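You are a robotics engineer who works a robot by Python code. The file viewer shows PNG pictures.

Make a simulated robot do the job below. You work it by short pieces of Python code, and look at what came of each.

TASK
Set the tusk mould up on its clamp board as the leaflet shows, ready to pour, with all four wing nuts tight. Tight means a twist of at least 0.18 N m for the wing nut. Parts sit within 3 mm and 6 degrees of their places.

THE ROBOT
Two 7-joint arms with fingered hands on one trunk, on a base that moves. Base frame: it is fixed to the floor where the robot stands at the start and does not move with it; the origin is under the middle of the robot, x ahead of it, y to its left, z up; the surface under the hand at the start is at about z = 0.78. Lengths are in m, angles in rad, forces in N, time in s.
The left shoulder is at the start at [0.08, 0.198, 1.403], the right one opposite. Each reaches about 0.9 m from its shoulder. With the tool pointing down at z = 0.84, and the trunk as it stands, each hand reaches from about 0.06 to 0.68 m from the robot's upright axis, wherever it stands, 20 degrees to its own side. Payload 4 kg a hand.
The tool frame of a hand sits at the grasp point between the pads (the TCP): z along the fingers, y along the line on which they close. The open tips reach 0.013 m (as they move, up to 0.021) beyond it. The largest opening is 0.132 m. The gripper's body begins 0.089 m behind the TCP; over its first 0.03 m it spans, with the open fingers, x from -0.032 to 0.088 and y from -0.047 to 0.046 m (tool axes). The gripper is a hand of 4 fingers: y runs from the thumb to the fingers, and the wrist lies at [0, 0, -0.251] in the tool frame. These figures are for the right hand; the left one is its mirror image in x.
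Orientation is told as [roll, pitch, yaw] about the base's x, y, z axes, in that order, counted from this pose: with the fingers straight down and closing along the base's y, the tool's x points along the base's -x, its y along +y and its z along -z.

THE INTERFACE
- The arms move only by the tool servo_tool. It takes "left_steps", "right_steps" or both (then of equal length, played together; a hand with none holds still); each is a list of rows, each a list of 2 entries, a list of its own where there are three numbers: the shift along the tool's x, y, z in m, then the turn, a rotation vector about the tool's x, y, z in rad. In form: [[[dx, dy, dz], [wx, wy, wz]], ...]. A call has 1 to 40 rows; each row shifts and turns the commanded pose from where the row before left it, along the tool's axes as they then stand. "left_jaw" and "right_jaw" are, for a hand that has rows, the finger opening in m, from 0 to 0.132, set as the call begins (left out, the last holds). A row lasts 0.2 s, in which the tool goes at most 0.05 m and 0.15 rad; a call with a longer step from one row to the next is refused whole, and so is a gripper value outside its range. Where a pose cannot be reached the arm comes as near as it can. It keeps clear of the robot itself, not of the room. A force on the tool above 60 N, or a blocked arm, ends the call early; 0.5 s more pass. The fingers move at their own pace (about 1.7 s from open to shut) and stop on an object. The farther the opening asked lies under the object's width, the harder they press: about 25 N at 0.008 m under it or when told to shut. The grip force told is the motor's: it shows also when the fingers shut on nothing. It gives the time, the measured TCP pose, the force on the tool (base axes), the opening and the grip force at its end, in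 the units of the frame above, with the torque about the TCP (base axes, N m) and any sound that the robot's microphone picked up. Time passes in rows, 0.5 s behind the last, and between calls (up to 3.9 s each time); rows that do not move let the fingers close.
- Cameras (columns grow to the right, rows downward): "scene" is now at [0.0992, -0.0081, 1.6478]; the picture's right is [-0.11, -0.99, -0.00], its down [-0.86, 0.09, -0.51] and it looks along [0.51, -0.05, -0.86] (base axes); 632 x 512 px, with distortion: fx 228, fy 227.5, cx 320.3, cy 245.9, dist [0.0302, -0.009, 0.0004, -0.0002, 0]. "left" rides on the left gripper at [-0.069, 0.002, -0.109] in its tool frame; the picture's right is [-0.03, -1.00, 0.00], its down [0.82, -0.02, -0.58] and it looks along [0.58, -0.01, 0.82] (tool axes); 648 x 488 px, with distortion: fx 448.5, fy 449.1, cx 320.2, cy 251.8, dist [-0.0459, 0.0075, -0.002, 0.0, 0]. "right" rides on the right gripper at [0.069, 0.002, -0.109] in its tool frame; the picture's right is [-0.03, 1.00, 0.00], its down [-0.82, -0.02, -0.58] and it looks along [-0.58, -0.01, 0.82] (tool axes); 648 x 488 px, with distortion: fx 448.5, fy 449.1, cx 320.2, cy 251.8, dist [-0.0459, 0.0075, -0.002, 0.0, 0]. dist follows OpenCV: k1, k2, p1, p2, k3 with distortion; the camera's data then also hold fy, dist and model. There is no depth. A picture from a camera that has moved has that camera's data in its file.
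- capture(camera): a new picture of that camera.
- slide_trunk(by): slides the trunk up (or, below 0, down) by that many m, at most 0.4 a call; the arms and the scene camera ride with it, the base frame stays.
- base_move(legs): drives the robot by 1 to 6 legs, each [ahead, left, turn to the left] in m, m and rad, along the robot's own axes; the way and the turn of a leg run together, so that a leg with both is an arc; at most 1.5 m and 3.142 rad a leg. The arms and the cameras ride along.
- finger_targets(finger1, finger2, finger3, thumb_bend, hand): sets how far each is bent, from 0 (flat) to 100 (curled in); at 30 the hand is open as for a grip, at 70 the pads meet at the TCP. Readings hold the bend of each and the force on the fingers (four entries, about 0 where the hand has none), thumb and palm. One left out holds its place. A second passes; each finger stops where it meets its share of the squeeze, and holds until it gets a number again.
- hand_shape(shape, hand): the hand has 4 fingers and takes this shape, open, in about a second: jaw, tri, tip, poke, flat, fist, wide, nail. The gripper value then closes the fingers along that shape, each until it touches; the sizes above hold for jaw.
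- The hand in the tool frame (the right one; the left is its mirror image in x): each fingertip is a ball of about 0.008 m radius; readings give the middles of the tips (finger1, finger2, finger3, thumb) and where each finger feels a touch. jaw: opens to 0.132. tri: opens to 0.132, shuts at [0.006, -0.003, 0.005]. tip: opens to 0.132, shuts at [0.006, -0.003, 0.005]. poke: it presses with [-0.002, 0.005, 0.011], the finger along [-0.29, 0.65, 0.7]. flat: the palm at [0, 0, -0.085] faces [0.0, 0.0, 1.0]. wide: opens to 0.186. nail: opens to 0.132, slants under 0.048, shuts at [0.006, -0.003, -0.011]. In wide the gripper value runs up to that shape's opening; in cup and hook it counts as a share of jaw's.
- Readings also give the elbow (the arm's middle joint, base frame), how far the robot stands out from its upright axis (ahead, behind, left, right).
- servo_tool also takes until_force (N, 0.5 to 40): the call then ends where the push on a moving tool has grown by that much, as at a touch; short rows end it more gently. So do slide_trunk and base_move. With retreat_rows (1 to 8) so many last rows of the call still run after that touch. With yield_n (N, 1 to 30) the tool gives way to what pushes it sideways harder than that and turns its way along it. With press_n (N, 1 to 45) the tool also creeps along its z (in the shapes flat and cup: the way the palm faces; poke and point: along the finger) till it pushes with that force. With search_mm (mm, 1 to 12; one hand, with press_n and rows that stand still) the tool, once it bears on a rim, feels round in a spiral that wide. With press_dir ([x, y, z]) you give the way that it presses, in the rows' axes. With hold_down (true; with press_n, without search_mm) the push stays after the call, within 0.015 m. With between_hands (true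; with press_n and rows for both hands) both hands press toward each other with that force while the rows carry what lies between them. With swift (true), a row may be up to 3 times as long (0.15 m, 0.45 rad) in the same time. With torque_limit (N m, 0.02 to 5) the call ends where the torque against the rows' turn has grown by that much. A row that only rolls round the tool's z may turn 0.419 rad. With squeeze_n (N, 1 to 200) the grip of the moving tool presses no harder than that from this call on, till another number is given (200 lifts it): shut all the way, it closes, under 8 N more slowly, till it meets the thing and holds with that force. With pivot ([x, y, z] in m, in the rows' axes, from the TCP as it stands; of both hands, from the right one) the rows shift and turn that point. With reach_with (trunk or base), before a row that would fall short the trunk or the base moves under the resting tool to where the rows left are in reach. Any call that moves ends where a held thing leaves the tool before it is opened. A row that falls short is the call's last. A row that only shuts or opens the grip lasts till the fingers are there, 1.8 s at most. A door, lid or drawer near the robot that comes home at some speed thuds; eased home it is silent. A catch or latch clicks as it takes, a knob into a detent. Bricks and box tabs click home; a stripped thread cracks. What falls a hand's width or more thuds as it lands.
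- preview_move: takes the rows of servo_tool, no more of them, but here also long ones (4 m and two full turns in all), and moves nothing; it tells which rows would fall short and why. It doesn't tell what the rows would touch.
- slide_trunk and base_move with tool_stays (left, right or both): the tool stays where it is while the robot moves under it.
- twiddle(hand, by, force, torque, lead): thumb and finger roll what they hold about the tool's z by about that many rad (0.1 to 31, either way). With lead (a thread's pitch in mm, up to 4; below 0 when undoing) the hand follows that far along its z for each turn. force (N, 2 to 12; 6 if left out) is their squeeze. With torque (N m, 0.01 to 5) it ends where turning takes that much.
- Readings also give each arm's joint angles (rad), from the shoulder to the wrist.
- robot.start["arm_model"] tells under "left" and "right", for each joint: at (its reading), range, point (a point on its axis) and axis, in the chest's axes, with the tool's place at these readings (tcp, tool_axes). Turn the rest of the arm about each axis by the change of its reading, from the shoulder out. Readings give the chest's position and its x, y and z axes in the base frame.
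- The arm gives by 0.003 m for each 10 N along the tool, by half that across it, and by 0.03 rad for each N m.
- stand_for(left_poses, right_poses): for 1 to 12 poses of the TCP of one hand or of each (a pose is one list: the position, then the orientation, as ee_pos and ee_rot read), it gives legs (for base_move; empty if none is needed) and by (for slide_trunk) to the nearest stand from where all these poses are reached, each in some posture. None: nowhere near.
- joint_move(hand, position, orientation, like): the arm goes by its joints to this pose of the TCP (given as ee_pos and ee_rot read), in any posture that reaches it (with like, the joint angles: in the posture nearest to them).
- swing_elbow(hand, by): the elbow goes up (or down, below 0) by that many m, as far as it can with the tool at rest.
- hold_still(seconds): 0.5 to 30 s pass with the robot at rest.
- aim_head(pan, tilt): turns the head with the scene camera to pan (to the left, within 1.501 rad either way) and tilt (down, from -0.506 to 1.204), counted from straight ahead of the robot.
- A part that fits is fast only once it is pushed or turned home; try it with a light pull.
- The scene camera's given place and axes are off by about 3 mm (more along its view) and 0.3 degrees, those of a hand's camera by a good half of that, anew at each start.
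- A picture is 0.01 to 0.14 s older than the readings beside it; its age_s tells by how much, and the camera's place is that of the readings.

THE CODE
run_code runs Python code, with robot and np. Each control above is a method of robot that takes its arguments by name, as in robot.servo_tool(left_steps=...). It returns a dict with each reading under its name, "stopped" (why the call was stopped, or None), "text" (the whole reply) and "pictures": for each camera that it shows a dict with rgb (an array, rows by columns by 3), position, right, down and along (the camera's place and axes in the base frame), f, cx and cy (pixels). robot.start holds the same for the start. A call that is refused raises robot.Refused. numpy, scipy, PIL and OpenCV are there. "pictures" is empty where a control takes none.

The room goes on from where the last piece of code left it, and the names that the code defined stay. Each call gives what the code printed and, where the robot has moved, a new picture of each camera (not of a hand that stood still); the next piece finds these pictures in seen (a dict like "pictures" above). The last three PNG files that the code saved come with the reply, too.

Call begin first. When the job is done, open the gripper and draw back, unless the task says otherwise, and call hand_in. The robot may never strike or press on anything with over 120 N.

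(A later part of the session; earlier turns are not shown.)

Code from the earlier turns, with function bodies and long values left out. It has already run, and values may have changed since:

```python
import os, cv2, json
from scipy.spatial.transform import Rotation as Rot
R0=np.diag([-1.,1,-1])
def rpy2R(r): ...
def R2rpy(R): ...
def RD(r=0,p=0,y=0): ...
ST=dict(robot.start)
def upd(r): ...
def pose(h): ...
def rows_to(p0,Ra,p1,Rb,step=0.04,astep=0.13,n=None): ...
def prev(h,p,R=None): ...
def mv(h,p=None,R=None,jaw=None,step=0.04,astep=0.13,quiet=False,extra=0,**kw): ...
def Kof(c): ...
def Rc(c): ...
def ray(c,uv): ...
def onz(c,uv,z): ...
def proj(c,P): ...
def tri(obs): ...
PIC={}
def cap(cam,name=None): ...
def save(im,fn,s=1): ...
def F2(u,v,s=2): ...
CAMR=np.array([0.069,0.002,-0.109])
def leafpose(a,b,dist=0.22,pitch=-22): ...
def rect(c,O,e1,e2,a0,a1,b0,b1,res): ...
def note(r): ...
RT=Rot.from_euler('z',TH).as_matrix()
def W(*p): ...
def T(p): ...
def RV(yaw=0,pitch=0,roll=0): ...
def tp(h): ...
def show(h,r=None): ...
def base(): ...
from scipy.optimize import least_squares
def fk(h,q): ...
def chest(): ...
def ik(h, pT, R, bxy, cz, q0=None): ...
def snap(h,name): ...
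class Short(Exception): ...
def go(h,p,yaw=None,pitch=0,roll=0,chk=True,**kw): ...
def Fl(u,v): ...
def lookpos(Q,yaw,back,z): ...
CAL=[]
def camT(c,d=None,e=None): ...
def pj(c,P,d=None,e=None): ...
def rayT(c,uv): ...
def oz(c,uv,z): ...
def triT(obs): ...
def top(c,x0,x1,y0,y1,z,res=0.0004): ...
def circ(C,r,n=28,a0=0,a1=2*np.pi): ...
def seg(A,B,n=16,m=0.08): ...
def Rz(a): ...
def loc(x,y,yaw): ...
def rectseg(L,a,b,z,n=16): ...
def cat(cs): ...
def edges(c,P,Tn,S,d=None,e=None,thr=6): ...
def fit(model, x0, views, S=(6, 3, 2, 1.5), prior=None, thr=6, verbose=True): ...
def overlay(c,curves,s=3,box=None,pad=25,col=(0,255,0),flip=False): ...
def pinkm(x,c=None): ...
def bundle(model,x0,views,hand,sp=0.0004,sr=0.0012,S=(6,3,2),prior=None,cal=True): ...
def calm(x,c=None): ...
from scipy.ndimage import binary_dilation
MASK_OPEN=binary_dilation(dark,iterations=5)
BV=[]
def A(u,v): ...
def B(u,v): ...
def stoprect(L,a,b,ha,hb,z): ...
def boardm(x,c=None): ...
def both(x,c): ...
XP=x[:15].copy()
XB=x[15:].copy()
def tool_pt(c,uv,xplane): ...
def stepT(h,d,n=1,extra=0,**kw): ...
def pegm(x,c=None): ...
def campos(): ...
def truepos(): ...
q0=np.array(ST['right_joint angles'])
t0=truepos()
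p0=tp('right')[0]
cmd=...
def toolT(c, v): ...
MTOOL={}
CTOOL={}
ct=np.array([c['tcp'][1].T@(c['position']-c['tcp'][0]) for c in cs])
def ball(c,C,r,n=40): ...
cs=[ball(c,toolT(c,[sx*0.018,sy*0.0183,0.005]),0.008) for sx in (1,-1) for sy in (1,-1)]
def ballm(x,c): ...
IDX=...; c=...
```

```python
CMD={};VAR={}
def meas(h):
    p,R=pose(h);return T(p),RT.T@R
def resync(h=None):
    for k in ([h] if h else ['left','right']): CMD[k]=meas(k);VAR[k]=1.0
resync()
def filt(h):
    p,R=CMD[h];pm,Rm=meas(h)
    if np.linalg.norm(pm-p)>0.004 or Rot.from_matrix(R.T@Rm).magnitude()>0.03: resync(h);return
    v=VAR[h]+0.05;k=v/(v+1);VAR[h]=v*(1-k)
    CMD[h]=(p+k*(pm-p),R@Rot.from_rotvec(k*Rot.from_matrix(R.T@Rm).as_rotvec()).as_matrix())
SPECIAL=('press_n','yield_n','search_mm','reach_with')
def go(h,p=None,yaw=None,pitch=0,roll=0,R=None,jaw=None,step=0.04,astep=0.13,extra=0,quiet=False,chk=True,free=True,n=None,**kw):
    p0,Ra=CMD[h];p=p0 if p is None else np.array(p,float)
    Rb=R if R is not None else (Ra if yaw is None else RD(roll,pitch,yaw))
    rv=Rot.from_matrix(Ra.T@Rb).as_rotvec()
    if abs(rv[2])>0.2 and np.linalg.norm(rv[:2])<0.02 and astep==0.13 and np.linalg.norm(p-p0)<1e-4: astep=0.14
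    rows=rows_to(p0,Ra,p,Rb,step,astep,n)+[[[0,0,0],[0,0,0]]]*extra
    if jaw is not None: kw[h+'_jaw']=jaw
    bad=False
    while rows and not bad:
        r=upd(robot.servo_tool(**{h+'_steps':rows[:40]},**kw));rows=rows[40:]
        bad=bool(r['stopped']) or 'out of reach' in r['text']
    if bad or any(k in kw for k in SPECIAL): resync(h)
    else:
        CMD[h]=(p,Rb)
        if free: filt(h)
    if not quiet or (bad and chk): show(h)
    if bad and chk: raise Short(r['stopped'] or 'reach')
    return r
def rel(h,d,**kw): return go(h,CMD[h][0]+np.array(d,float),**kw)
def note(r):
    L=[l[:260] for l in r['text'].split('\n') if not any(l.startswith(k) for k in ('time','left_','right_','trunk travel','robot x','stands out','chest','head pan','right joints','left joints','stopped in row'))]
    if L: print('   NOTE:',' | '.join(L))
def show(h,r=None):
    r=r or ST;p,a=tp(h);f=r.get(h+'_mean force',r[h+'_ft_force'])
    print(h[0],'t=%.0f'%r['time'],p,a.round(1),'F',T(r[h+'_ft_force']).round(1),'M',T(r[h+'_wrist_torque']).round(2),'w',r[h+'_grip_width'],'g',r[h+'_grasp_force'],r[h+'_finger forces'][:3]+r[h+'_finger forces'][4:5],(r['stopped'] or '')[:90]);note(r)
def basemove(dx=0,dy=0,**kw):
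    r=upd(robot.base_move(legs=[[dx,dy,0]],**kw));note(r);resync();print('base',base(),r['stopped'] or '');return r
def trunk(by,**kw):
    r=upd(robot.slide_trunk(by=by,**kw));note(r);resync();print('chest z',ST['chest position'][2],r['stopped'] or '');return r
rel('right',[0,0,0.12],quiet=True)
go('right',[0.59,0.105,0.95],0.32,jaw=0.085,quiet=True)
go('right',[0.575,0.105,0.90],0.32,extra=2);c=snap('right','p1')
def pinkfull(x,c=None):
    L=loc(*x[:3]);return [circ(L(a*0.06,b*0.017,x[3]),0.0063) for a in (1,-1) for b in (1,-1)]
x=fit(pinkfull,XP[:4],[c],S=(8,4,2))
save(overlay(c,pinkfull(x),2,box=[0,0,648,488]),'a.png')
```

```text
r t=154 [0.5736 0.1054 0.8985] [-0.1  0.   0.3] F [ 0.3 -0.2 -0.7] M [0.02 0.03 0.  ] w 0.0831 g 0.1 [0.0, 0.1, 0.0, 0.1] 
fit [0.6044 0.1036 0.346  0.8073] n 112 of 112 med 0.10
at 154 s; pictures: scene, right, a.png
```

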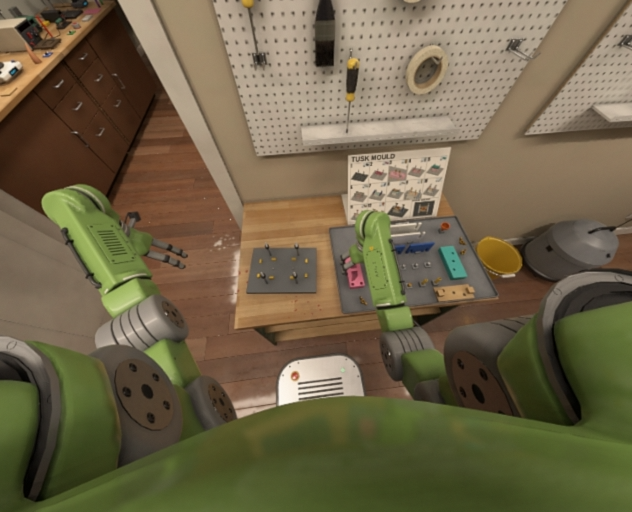

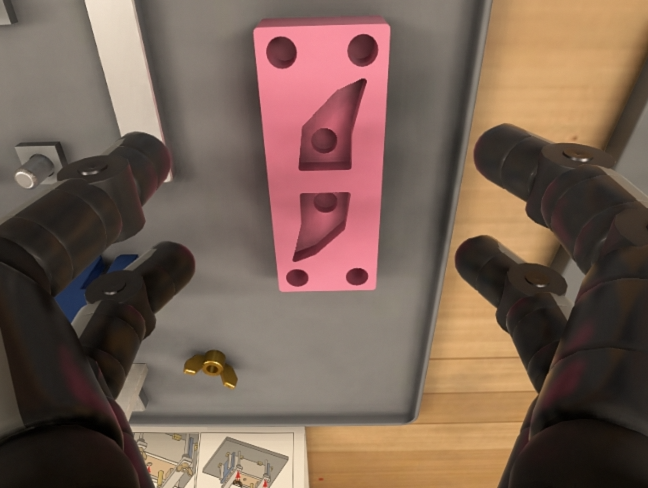

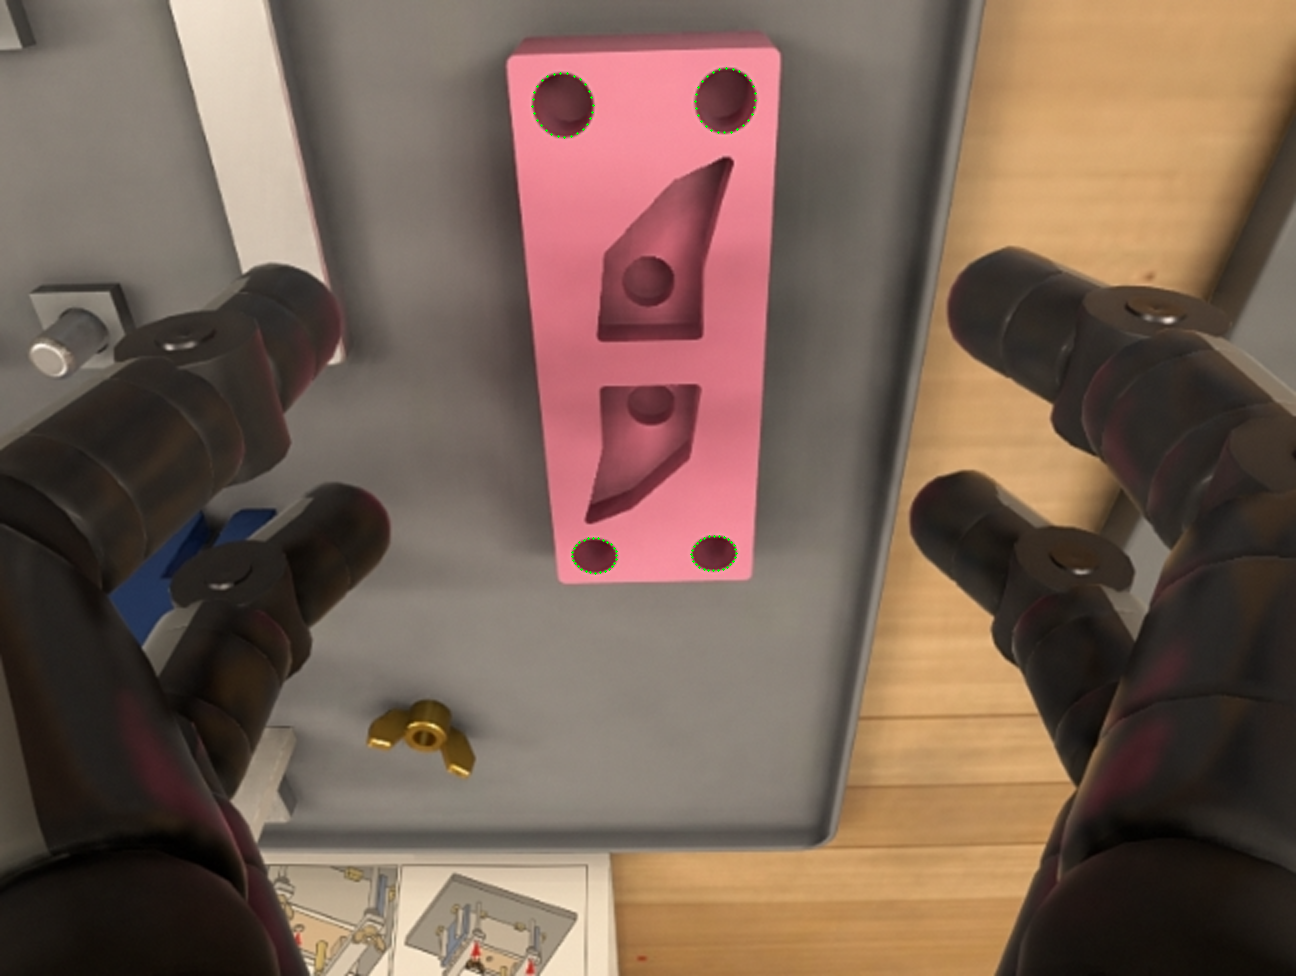

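```python
def corem(x,c=None):
    L=loc(*XP[:3]);return [circ(L(s*x[0],s*x[1],x[2]),x[3]) for s in (1,-1)]
P,e=triT([(CAL[8],(279,168)),(CAL[2],(357,139))]);print(P,e)
xc=fit(corem,[abs(P[0]-XP[0]),0,P[2],0.006],CAL,S=(4,3,2),thr=3)
go('right',[0.604,0.1042,0.86],0.32,jaw=0.075,quiet=True)
go('right',[0.604,0.1042,0.809],0.32,step=0.012,until_force=8)
r=go('right',jaw=0.0,extra=8,squeeze_n=18,free=False);print(ST['right_fingertips'],ST.get('right_touch'))
rel('right',[0,0,0.02],step=0.005);rel('right',[0,0,0.11],step=0.025,extra=2)
c=snap('right','p2')
```

```text
[0.6209 0.1047 0.7963] [[0.5, -0.0], [0.5, 0.0]]
fit [0.017  0.     0.7986 0.0064] n 499 of 504 med 0.62
r t=158 [0.6024 0.1038 0.8103] [-0.2  0.1  0.4] F [-0.3  0.5  0.2] M [ 0.01 -0.01  0.01] w 0.0743 g 0.0 [0.1, 0.0, 0.0, 0.1] 
r t=161 [0.6028 0.1019 0.8107] [-0.2  0.1  0.4] F [-1.1  0.3  0.8] M [-0.01  0.02 -0.01] w 0.0499 g 17.9 [15.4, 15.9, 15.1, 16.1] 
[[0.0184, 0.035, 0.0051], [-0.018, 0.0337, 0.0046], [-0.0175, -0.0315, 0.0049], [0.0182, -0.032, 0.0051]] [[0.0181, 0.0295, 0.005], [-0.0175, 0.0285, 0.0054], [-0.0179, -0.027, 0.0048], [0.0174, -0.0267, 0.0053]]
r t=162 [0.6032 0.1035 0.8279] [-0.2  0.1  0.4] F [ 0.2 -0.1 -1.3] M [-0.01  0.01  0.01] w 0.0499 g 17.8 [15.4, 16.0, 15.0, 16.1] 
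r t=164 [0.6032 0.1021 0.9407] [-0.2  0.1  0.4] F [ 0.5  0.1 -2.6] M [-0.03 -0.02  0.03] w 0.0499 g 18.3 [15.3, 15.8, 15.0, 16.0]
at 164 s; pictures: scene, right
```

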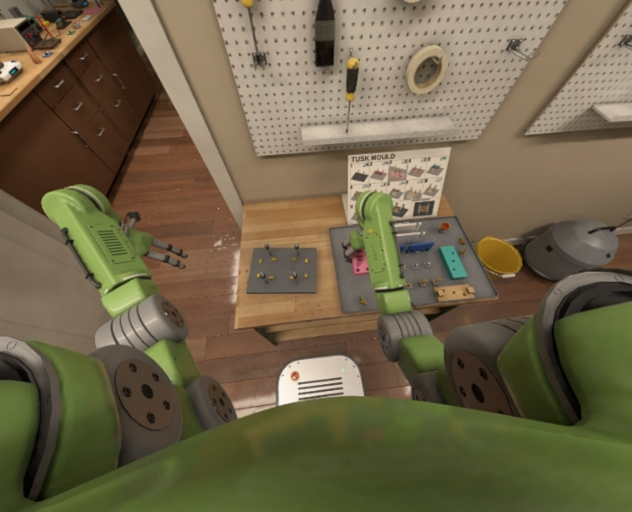

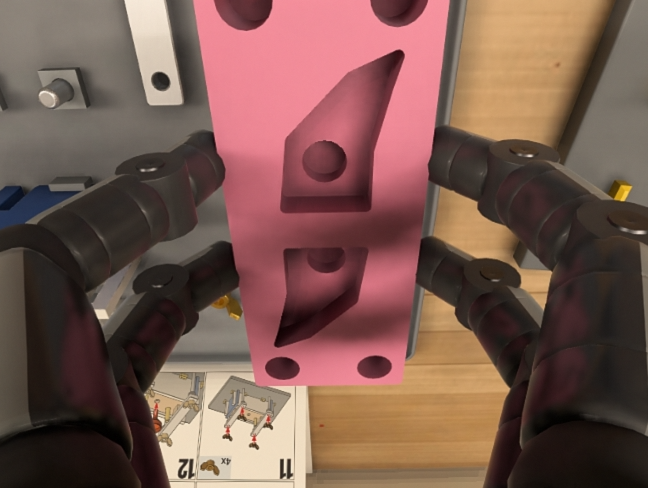

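```python
from scipy.spatial import ConvexHull
def hullidx(c,V): return ConvexHull(pj(c,V)).vertices
def hullsegs(V,idx,n=3,m=0.25): return [seg(V[idx[i]],V[idx[(i+1)%len(idx)]],n,m) for i in range(len(idx))]
def stopV(a,b,ha,hb,z0,z1,z2,ins):
    return np.array([[a+sa*(ha-k),b+sb*(hb-k),z] for z,k in ((z0,0),(z1,0),(z2,ins)) for sa in (1,-1) for sb in (1,-1)])
def stopsV(x):
    z0=XB[9]
    return [stopV(a*x[0],b*x[1],x[2],x[3],z0,x[8],x[9],0.002) for a in (1,-1) for b in (1,-1)]+[stopV(a*x[4],b*x[5],x[6],x[7],z0,x[8],x[9],0.002) for a in (1,-1) for b in (1,-1)]
def B2T(V): return np.array(V)@Rz(XB[2]).T+[XB[0],XB[1],0]
def yellow(c):
    im=c['rgb'].astype(np.float32);y=np.clip(((im[...,0]+im[...,1])/2-im[...,2])/(im.sum(2)/3+20)*250,0,255)
    d=dict(c);d['rgb']=np.repeat(np.minimum(y,180)[...,None],3,2);return d
xs0=[0.041,0.041,0.004,0.009,0.0325,0.094,0.008,0.004,0.800,0.803]
HI={c['name']:[hullidx(c,B2T(V)) for V in stopsV(xs0)] for c in BV}
def stm(x,c): return [s for V,i in zip(stopsV(x),HI[c['name']]) for s in hullsegs(B2T(V),i)]
for i,c in enumerate(BV): c['_e']=e_=None
xs=fit(stm,xs0,[yellow(c) for c in BV],S=(4,3,2),prior=[1]*9+[0.001])
def rigid(x): return Rot.from_rotvec(np.radians(x[3:6])).as_matrix(),x[:3]
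def fit6(local,R,t,views,S=(6,3,2,1.5),sp=(0.01,0.01,0.01),sr=(5,5,5),thr=6,verbose=True,tag=''):
    # local(c,R,t)->curves in object frame. returns R,t in bench frame
    R0_,t0=R.copy(),np.array(t,float);x=np.zeros(6);sg=np.r_[sp,sr]
    def cur(x): return Rot.from_rotvec(np.radians(x[3:])).as_matrix()@R0_,t0+x[:3]
    for s_ in S:
        R,t=cur(x);Ls=[cat(local(c,R,t)) for c in views]
        E=[edges(c,P@R.T+t,Tn@R.T,s_,thr=thr) for c,(P,Tn) in zip(views,Ls)]
        def f(x):
            R,t=cur(x);return np.concatenate([((pj(c,P@R.T+t)-q)*n).sum(1)[ok] for c,(P,Tn),(q,n,ok) in zip(views,Ls,E)])
        x=least_squares(lambda x:np.r_[f(x),x/sg],x,loss='cauchy' if s_<3.5 else 'soft_l1',f_scale=0.4,x_scale=sg).x
    res=f(x);R,t=cur(x)
    if verbose: print(tag,'t',t,'rpy',Rot.from_matrix(R).as_euler('xyz',degrees=True).round(2),'n',len(res),'inl',int((abs(res)<0.6).sum()),'med %.2f'%np.median(abs(res)))
    return R,t
def xf(cs,R,t): return [(P@R.T+t,Tn@R.T) for P,Tn in cs]
L0=loc(0,0,0)
def pinkL(c=None,R=None,t=None): # origin: middle of the top face
    return [circ([a*0.06,b*0.017,0],0.0063) for a in (1,-1) for b in (1,-1)]+rectseg(L0,0.07,0.028,0,24)
c=PIC['p2'];t=toolT(c,[0,0,0.0005]);R,t=fit6(pinkL,Rz(0.32),t,[c],S=(12,6,3,2))
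def toolpose(c):
    M=Rc(c)@RT;Rt=M.T@MTOOL[c['hand']];return Rt,toolT(c,[0,0,0])
def intool(c,R,t):
    Rt,tt=toolpose(c);return Rt.T@R,Rt.T@(t-tt)
HELD=intool(c,R,t);print(HELD[1],np.degrees(Rot.from_matrix(R0.T@HELD[0]).as_rotvec()))
save(np.hstack([overlay(c,xf(pinkL(),R,t),1.5,box=[150,0,500,420]),overlay(BV[2],stm(xs,BV[2]),1.5,box=[150,0,500,420])]),'a.png')
```

```text
fit [0.0411 0.0411 0.004  0.0091 0.0325 0.0946 0.0074 0.0037 0.8045 0.8069] n 980 of 1068 med 0.59
 t [0.6024 0.104  0.9405] rpy [ 0.17 -0.1   0.18] n 149 inl 146 med 0.12
[-0.0015  0.001   0.0004] [ 0.2411 -0.2053 -0.1405]
at 164 s; pictures: a.png
```

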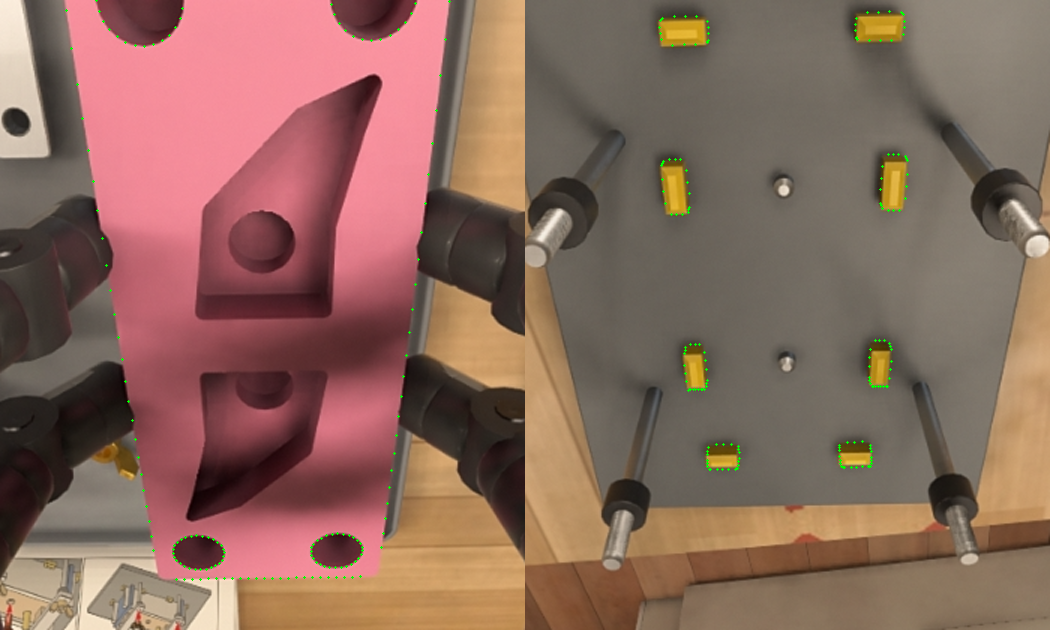

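```python
RB=Rz(XB[2]);tB=np.array([XB[0],XB[1],XB[9]]) # board frame: origin on its top face
ZB=XB[9]
STOPS=[V-[0,0,ZB] for V in stopsV([0.041,0.041,0.004,0.009,0.0325,0.0945,0.0075,0.004,0.8040,0.8065])]
def boardL(c,R,t,stops=True,outline=True):
    cs=[circ([a*0.062,b*0.058,XB[5]-ZB],0.003,16) for a in (1,-1) for b in (1,-1)]
    if outline: cs+=rectseg(L0,0.1,0.135,0,30)
    if stops:
        for V in STOPS:
            Vw=V@R.T+t
            if (((Vw-camT(c)[0])@camT(c)[1][2])>0.02).all() and abs(pj(c,Vw)-[324,244]).max()<420: cs+=hullsegs(V,hullidx(c,Vw))
    return cs
def darkmask(c,thr=70,it=4):
    m=cv2.GaussianBlur(c['rgb'].max(2),(0,0),1.5)<thr
    m=cv2.morphologyEx(m.astype(np.uint8),cv2.MORPH_OPEN,np.ones((15,15),np.uint8))
    return binary_dilation(m,iterations=it)
def polymask(c,P,it=4):
    m=np.zeros((488,648),np.uint8);uv=pj(c,P);cv2.fillConvexPoly(m,cv2.convexHull(np.clip(uv,-2000,2000).round().astype(np.int32)),1);return binary_dilation(m,iterations=it)
def boxV(hx,hy,z0,z1): return np.array([[a*hx,b*hy,z] for a in (1,-1) for b in (1,-1) for z in (z0,z1)])
def goal_tool(Rg,tg,held=None):
    Rh,th=held or HELD;Rt=Rg@Rh.T;return Rt,tg-Rt@th
def onboard(a,b,h,yaw=0): return RB@Rz(yaw),tB+RB@[a,b,h]
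Rt,tt=goal_tool(*onboard(0,0,0.024+0.125,90));go('right',tt,R=Rt,quiet=True)
Rt,tt=goal_tool(*onboard(0,0,0.024+0.06,90));go('right',tt,R=Rt,step=0.015,extra=2)
c=snap('right','p3')
def heldpose(c,held=None):
    Rt,tt=toolpose(c);Rh,th=held or HELD;return Rt@Rh,tt+Rt@th
Rp,tp_=fit6(pinkL,*heldpose(c),[c],S=(4,2,1.5),tag='pink')
c['mask']=darkmask(c)|polymask(c,boxV(0.07,0.028,-0.024,0)@Rp.T+tp_)
Rb,tb=fit6(boardL,RB,tB,[c],S=(6,3,2),sp=(0.002,)*3,sr=(0.1,0.1,0.2),tag='board');print(RB.T@(tb-tB)*1000)
print('pink in board',Rb.T@(tp_-tb)*1000,Rot.from_matrix(Rb.T@Rp).as_euler('xyz',degrees=True))
save(overlay(c,xf(boardL(c,Rb,tb),Rb,tb),2,box=[0,0,648,488]),'a.png')
```

```text
r t=168 [0.6461 0.3873 0.8788] [ 0.1  0.1 83.7] F [-0.2 -0.9 -2.8] M [ 0.04 -0.02 -0.01] w 0.0498 g 18.0 [15.3, 16.0, 15.2, 15.9] 
pink t [0.6453 0.3875 0.8795] rpy [ 0.12 -0.09 83.46] n 148 inl 148 med 0.11
board t [0.6461 0.3867 0.7958] rpy [ 0.02  0.1  -6.4 ] n 42 inl 38 med 0.12
[ 0.1684 -1.1431  1.2487]
pink in board [-0.9859  0.7331 83.699 ] [ 0.0228 -0.0696 89.8561]
at 168 s; pictures: scene, right, a.png
```

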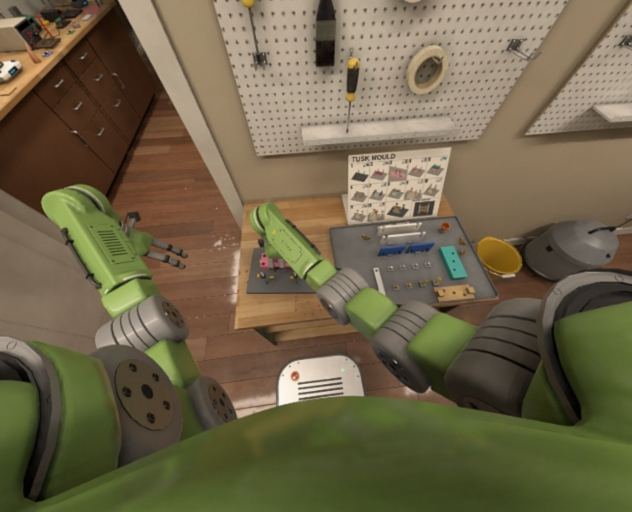

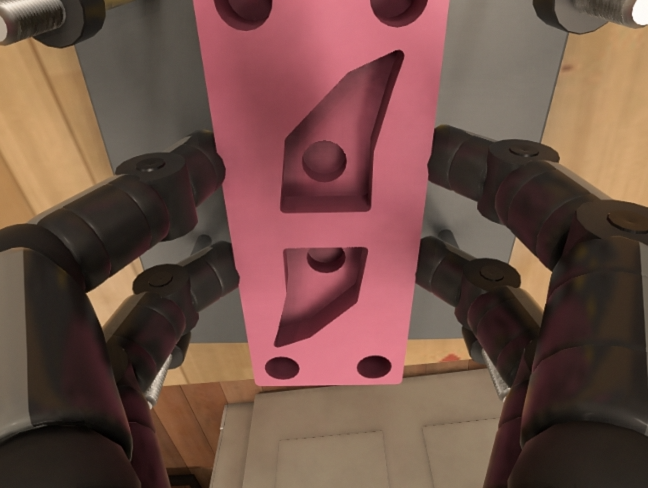

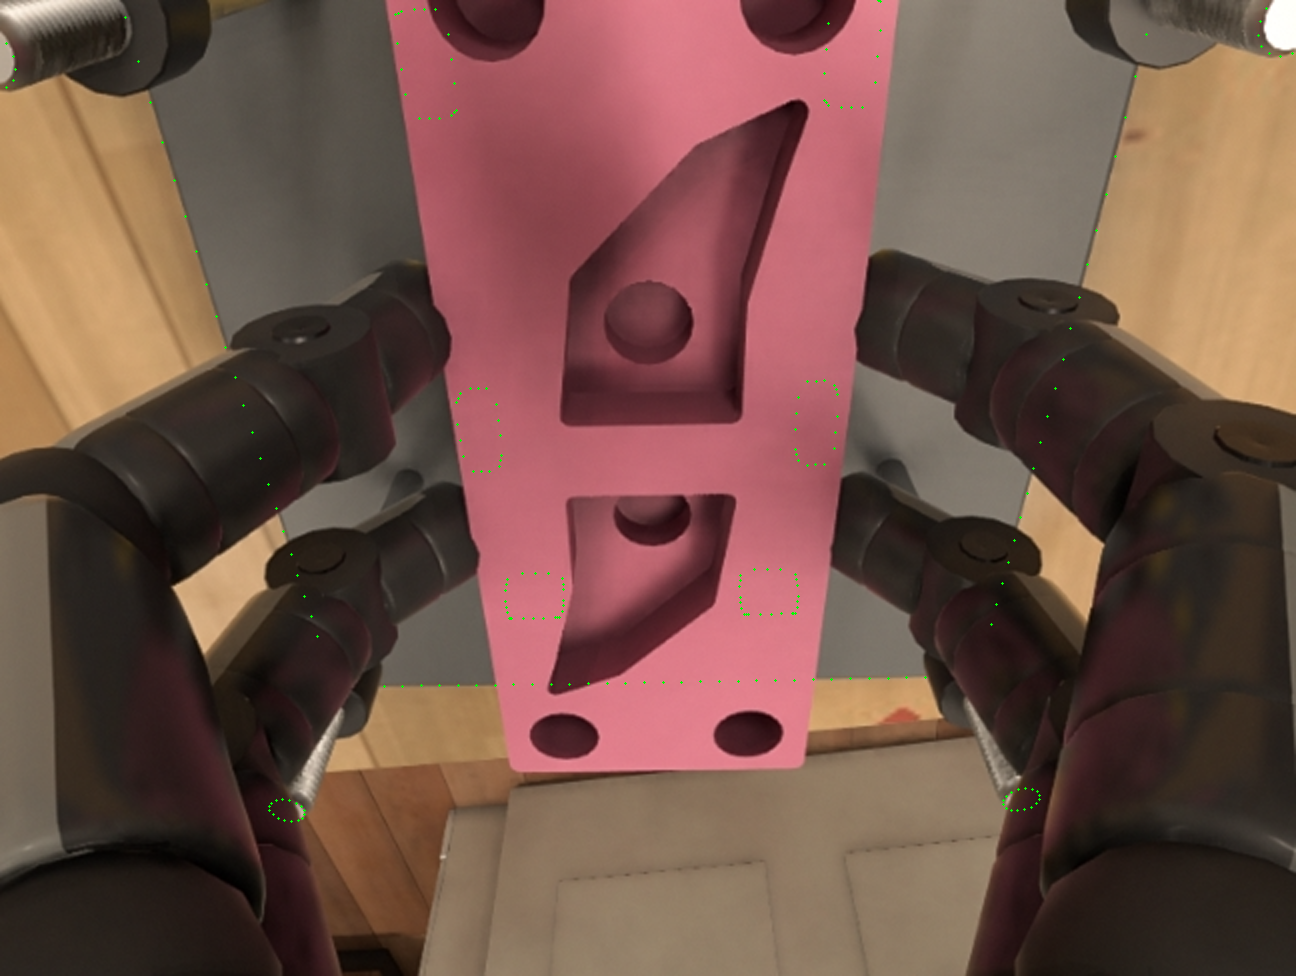

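```python
def pinkcheck():
    c=snap('right','p3');Rp,tp_=fit6(pinkL,*heldpose(c),[c],S=(4,2,1.5),verbose=False)
    c['mask']=darkmask(c)|polymask(c,boxV(0.07,0.028,-0.024,0)@Rp.T+tp_)
    Rb,tb=fit6(boardL,RB,tB,[c],S=(6,3,2),sp=(0.002,)*3,sr=(0.1,0.1,0.2),tag='board')
    e=Rb.T@(tp_-tb);a=Rot.from_matrix(Rb.T@Rp).as_euler('xyz',degrees=True);print('pink in board',e*1000,a);return e,a
rel('right',RB@[0.0009,-0.0005,-0.0475],step=0.008,extra=2,until_force=6)
e,a=pinkcheck()
if max(abs(e[:2]))>0.0006:
    rel('right',RB@[-e[0]*0.8,-e[1]*0.8,0],extra=2,quiet=True);e,a=pinkcheck()
r=rel('right',[0,0,-0.017],step=0.001,until_force=6,chk=False)
e,a=pinkcheck()
```

```text
r t=171 [0.6484 0.3853 0.8315] [-0.5  0.1 83.8] F [ 0.5 -0.1 -1.8] M [-0.01 -0.01  0.01] w 0.0498 g 18.2 [15.3, 15.9, 15.2, 16.0] 
board t [0.6456 0.3877 0.7951] rpy [ 0.2   0.02 -6.44] n 100 inl 74 med 0.13
pink in board [ 1.7699  0.136  36.1515] [-0.3586  0.1626 89.8643]
board t [0.6464 0.3886 0.7945] rpy [ 0.12  0.1  -6.38] n 97 inl 77 med 0.17
pink in board [ 0.6999  0.2677 36.7442] [-0.3643  0.1695 89.8595]
r t=174 [0.6472 0.3855 0.8222] [-0.2  0.2 83.7] F [-0.  -0.7  0.4] M [-0.02  0.05  0.02] w 0.0499 g 17.7 [16.3, 16.4, 15.2, 17.8] stopped in row 13 (right hand): the force on the tool changed by as much as was asked; the
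board t [0.6452 0.3883 0.7944] rpy [ 0.47  0.05 -6.33] n 115 inl 74 med 0.20
pink in board [ 0.2293  1.601  27.5148] [-0.0955  0.4892 89.6854]
at 174 s; pictures: scene, right
```

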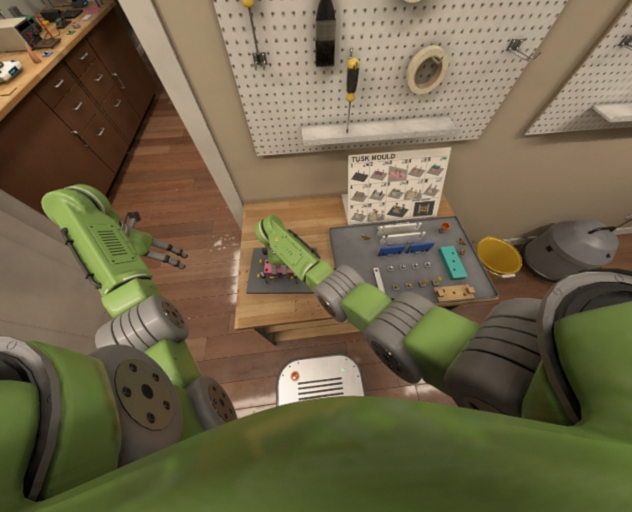

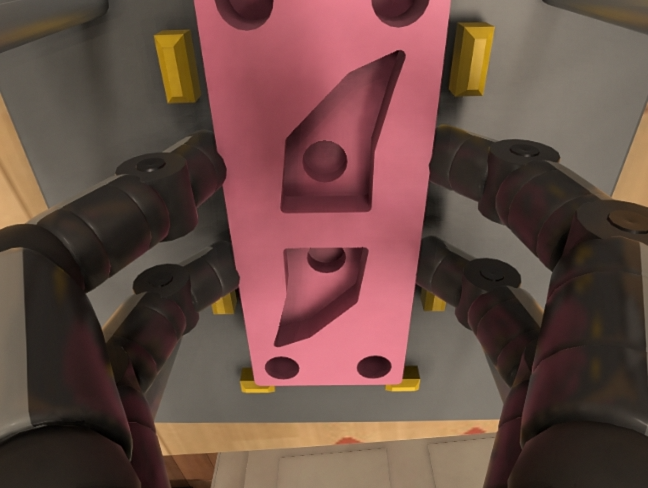

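```python
rel('right',RB@[0,-0.001,0],quiet=True,free=False)
r=go('right',extra=10,press_n=7,yield_n=2,chk=False);print(r.get('right_mean force'))
e,a=pinkcheck()
```

```text
r t=177 [0.6465 0.3851 0.822 ] [-0.2  0.  83.8] F [-1.8 -0.2  5.6] M [-0.04  0.08 -0.01] w 0.0499 g 18.4 [16.8, 17.8, 15.9, 17.1] 
[-1.64, -0.71, 4.53]
board t [0.6447 0.3888 0.7947] rpy [ 0.22  0.09 -6.4 ] n 114 inl 75 med 0.21
pink in board [-0.3776 -0.0907 27.6766] [ 0.0201  0.3223 89.8584]
at 177 s; pictures: scene
```

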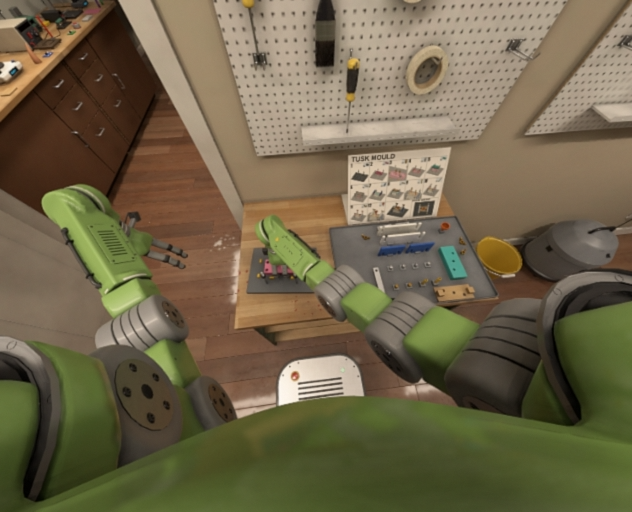

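```python
go('right',jaw=0.07,extra=5,quiet=True,free=False)
rel('right',[0,0,0.02],step=0.005,quiet=True);rel('right',[0,0,0.09],quiet=True,jaw=0.132)
PV=[]
for x,y,z,yaw,pit in [(0.64,0.30,0.93,84,0),(0.55,0.40,0.93,-6,-8),(0.53,0.36,0.95,20,-5)]:
    go('right',[x,y,z],yaw,pit,extra=2,quiet=True);c=snap('right','pv%d'%len(PV));c['mask']=MASK_OPEN;PV.append(c)
    Rp,tp_=fit6(pinkL,*onboard(0,0,0.027,90),[c],S=(6,3,2,1.5),tag='pink')
    Rb,tb=fit6(lambda c,R,t:boardL(c,R,t,stops=False),RB,tB,[c],S=(6,3,2),sp=(0.002,)*3,sr=(0.1,0.1,0.2),tag='board');print(Rb.T@(tp_-tb)*1000)
c=PV[1];save(overlay(c,xf(rectseg(L0,0.07,0.028,-0.027,24),Rp,tp_),3,pad=50,flip=True),'a.png')
```

```text
pink t [0.6461 0.3879 0.8235] rpy [ 0.11  0.05 83.35] n 208 inl 208 med 0.07
board t [0.6463 0.3886 0.7956] rpy [ 0.16  0.06 -6.48] n 148 inl 141 med 0.14
[-0.1513 -0.5814 27.9078]
pink t [0.6454 0.3869 0.8216] rpy [-0.07 -0.05 83.48] n 199 inl 198 med 0.06
board t [0.6458 0.387  0.794 ] rpy [ 0.04 -0.02 -6.36] n 176 inl 144 med 0.09
[-0.4588 -0.151  27.5727]
pink t [0.6462 0.3864 0.8226] rpy [-0.15  0.07 83.35] n 202 inl 196 med 0.07
board t [0.647  0.3867 0.7948] rpy [ 0.01 -0.04 -6.44] n 178 inl 136 med 0.18
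[-0.6979 -0.4156 27.8656]
at 188 s; pictures: scene, right, a.png
```

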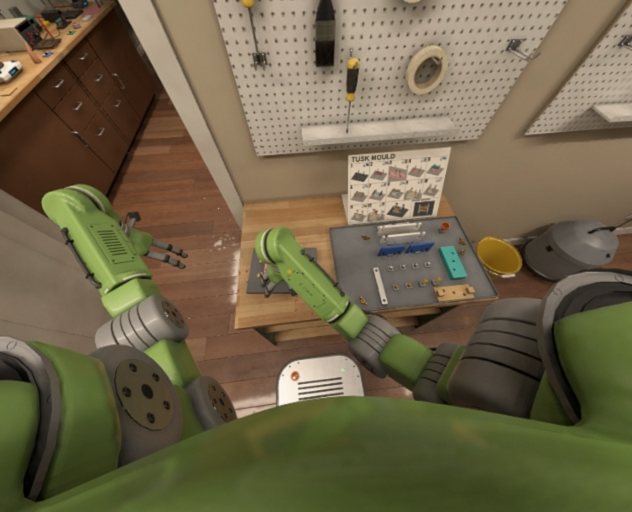

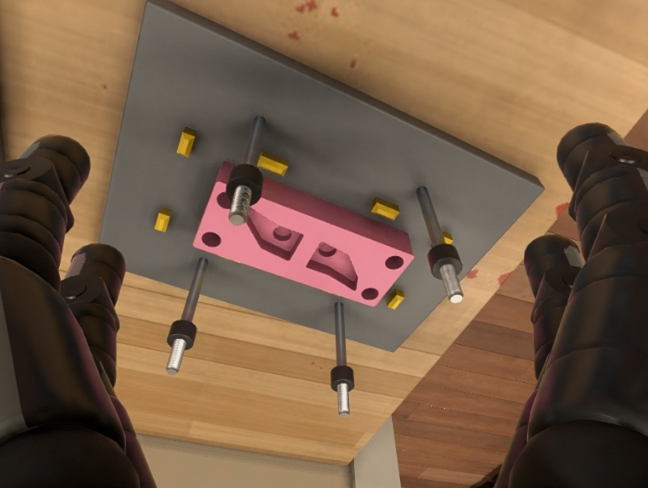

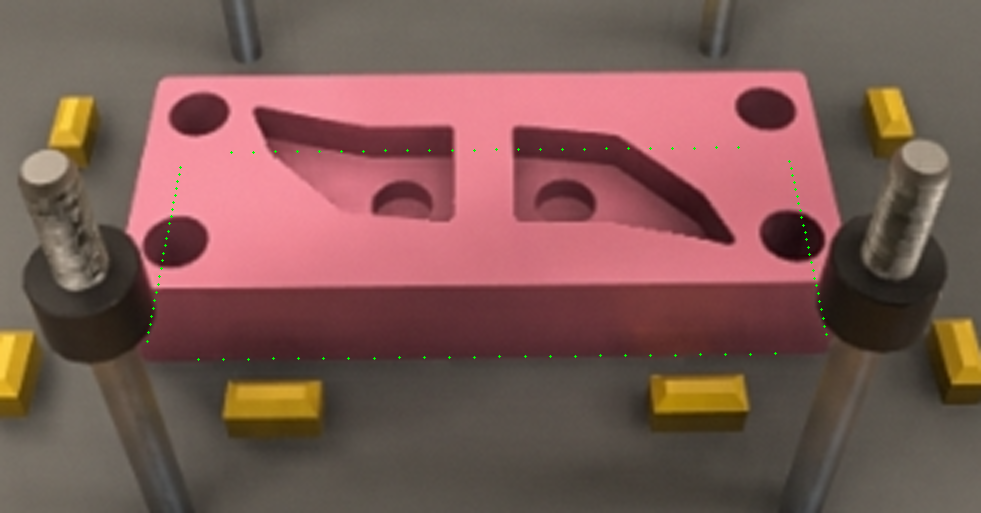

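```python
ZP=ZB+0.0278
PINK=(Rz(83.42),np.array([0.6458,0.3875,ZP]))
c=PIC['tray2']
for uv in [(194,435),(284,432),(378,428),(480,425),(205,297),(285,297),(366,297),(445,296)]: print(oz(c,Fl(*uv),0.81))
go('right',[0.56,0.2,0.95],0,quiet=True)
TV=[]
for x,y,z,yaw,pit in [(0.52,-0.075,0.88,0,0),(0.54,-0.02,0.90,-60,0),(0.56,-0.15,0.90,70,0)]:
    go('right',[x,y,0.95],yaw,pit,quiet=True);go('right',[x,y,z],yaw,pit,extra=2,quiet=True);c=snap('right','tv%d'%len(TV));c['mask']=MASK_OPEN;TV.append(c);rel('right',[0,0,0.95-z],quiet=True)
save(np.hstack([c['rgb'][:400,90:560] for c in TV]),'a.png',1.3)
```

```text
[ 0.5199 -0.0509  0.81  ]
[ 0.5207 -0.1006  0.81  ]
[ 0.5216 -0.1527  0.81  ]
[ 0.5215 -0.2101  0.81  ]
[ 0.5993 -0.0498  0.81  ]
[ 0.5984 -0.0998  0.81  ]
[ 0.5974 -0.1504  0.81  ]
[ 0.597  -0.2002  0.81  ]
at 205 s; pictures: scene, right, a.png
```

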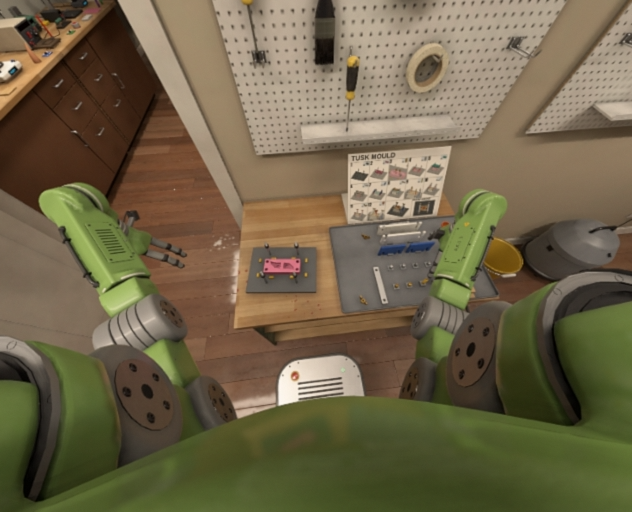

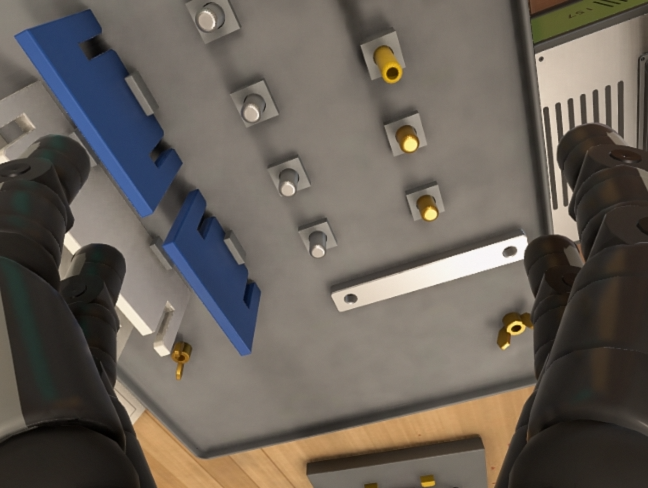

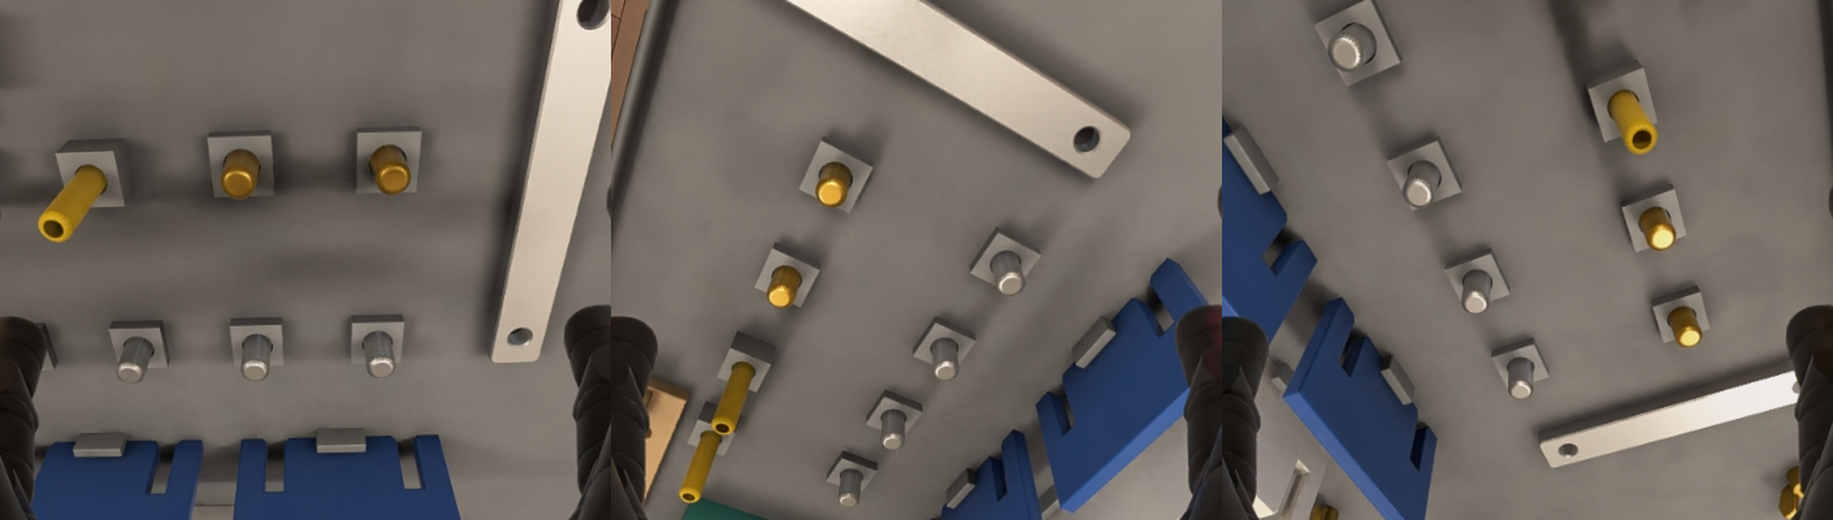

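```python
def H(i,u,v): return ((u+.5)/1.3-.5-470*i+90,(v+.5)/1.3-.5)
obs={'core1':[(392,179),(831,192),(1690,337)],'core2':[(238,183),(781,295),(1662,238)],'vent1':[(53,228),(722,429),(1641,138)],
'pin1':[(380,367),(1011,285),(1521,391)],'pin2':[(255,371),(945,371),(1476,302)],'pin3':[(129,373),(893,442),(1417,194)],
'holdcorner':[(421,192),(850,211),(1710,329)],'barhole':[(519,336),(1086,138),(1568,450)]}
PT={}
for k,o in obs.items():
    P,e=triT([(TV[i],H(i,*uv)) for i,uv in enumerate(o)]);PT[k]=P;print(k,P,e)
def cylm(x,c,z0):
    o,M=camT(c);d=np.r_[x[:2]-o[:2],0];d/=np.linalg.norm(d);n=np.array([-d[1],d[0],0]);C=np.array([x[0],x[1],0])
    return [circ([x[0],x[1],x[2]],x[3],16)]+[seg(C+s*n*x[4]+[0,0,z0],C+s*n*x[4]+[0,0,x[2]-0.002],8) for s in (1,-1)]
ims=[]
for k in ('core1','core2','pin1','pin2'):
    x=fit(lambda x,c:cylm(x,c,0.792),np.r_[PT[k],0.004,0.0055],TV,S=(3,2),thr=4)
    if k in('core1','pin1'):
        row=[]
        for c in TV:
            u,v=pj(c,[x[0],x[1],0.795])[0].astype(int);row.append(overlay(c,cylm(x,c,0.792),6,box=[u-35,v-35,u+35,v+35]))
        ims.append(np.hstack(row))
save(np.vstack(ims),'a.png')
```

```text
core1 [ 0.5213 -0.0475  0.8038] [[0.6, -1.0], [0.5, 0.9], [-0.0, -0.1]]
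core2 [ 0.5213 -0.099   0.8032] [[-0.2, -0.9], [0.7, 0.4], [0.2, 0.2]]
vent1 [ 0.5211 -0.1515  0.8344] [[-2.4, 0.2], [1.1, -0.9], [0.9, 0.7]]
pin1 [ 0.6011 -0.0479  0.8058] [[0.4, 1.0], [-0.2, -0.3], [0.3, -0.7]]
pin2 [ 0.6008 -0.0997  0.8055] [[-1.1, -0.3], [0.6, -0.2], [0.3, 0.5]]
pin3 [ 0.6012 -0.1516  0.8053] [[-0.6, 0.8], [0.6, -0.4], [1.0, -0.5]]
holdcorner [ 0.5217 -0.046   0.8104] [[-15.9, -4.3], [-13.7, -10.6], [-12.7, 15.3]]
barhole [0.5973 0.0124 0.7919] [[0.5, 0.2], [1.0, 0.8], [0.7, -0.8]]
fit [ 0.5213 -0.0473  0.8039  0.0044  0.0059] n 95 of 96 med 0.68
fit [ 0.5213 -0.0989  0.8038  0.0044  0.0058] n 95 of 96 med 0.60
fit [ 0.6013 -0.0479  0.8059  0.0043  0.006 ] n 96 of 96 med 0.50
fit [ 0.6012 -0.0997  0.8053  0.0045  0.0059] n 95 of 96 med 0.64
at 205 s; pictures: a.png
```

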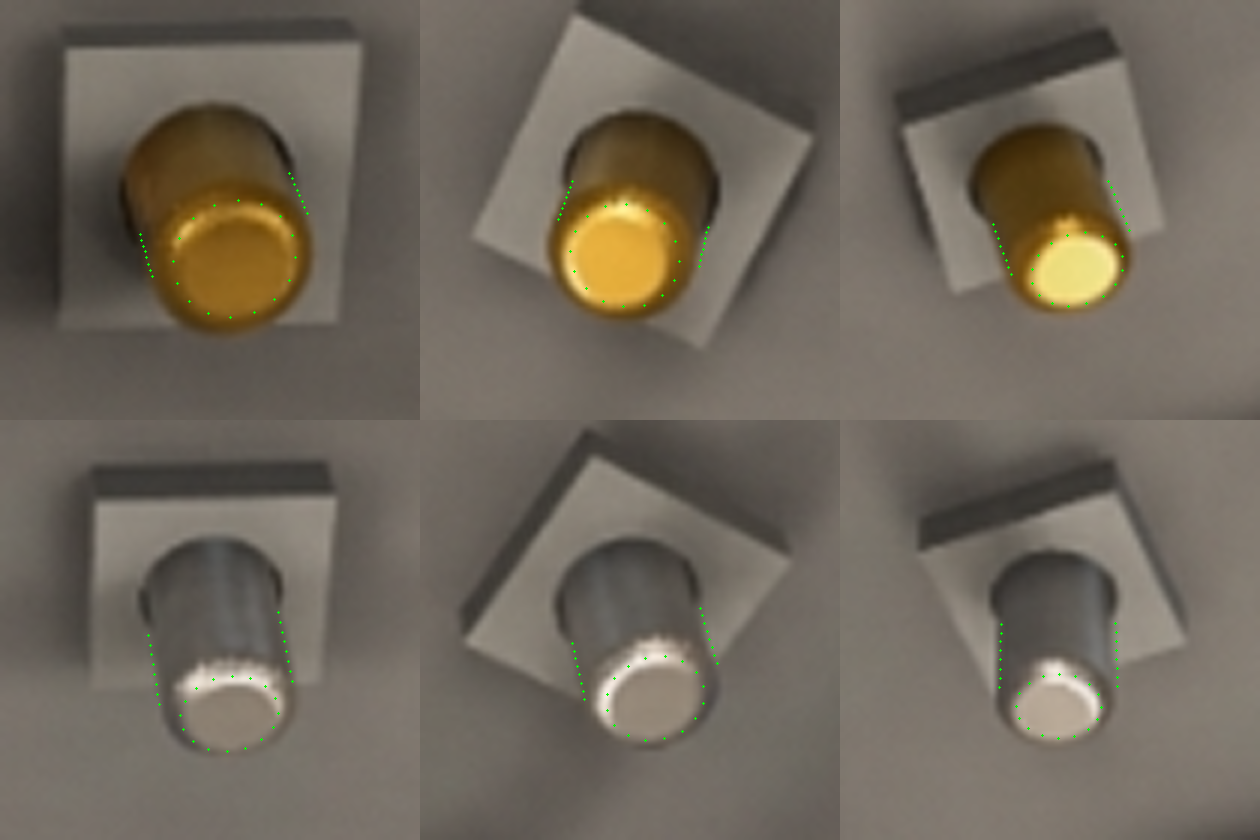

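```python
c=PIC['p2'];c['mask']=None;R,t=fit6(pinkL,*heldpose(c),[c],S=(4,2,1.5),verbose=False)
def cm(x,c): return xf([circ([-x[0],x[1],x[2]],x[3]),circ([x[0],-x[1],x[2]],x[3],10,-1.0,1.0)],R,t)
x=fit(cm,[0.017,0,-0.010,0.0064],[c],S=(4,2),thr=2)
cs=cm(x,c)
for dz in (0.004,0.006,0.008): cs+=xf([circ([-x[0],x[1],x[2]-dz],x[3],7,-0.5,0.6),circ([x[0],x[1],x[2]-dz],x[3],7,-0.5,0.6)],R,t)
a=overlay(c,cs,6,box=[270,125,380,285])
c=PIC['p1'];R,t=fit6(pinkL,Rz(0.3),[0.6044,0.1036,0.8073],[c],S=(4,2,1.5),verbose=False)
cs=[]
for dz in (0,0.008,0.012,0.016): cs+=xf([circ([-0.06,b*0.017,-dz],0.0063,7,-0.5,0.6) for b in (1,-1)],R,t)
c2=dict(c);c2['rgb']=np.clip(c['rgb'].astype(float)*1.8,0,255).astype(np.uint8)
b=overlay(c2,cs,6,box=[255,20,395,180])
save(np.hstack([a,b]),'a.png')
```

```text
fit [ 0.017  -0.     -0.0103  0.0064] n 38 of 38 med 0.10
at 205 s; pictures: a.png
```

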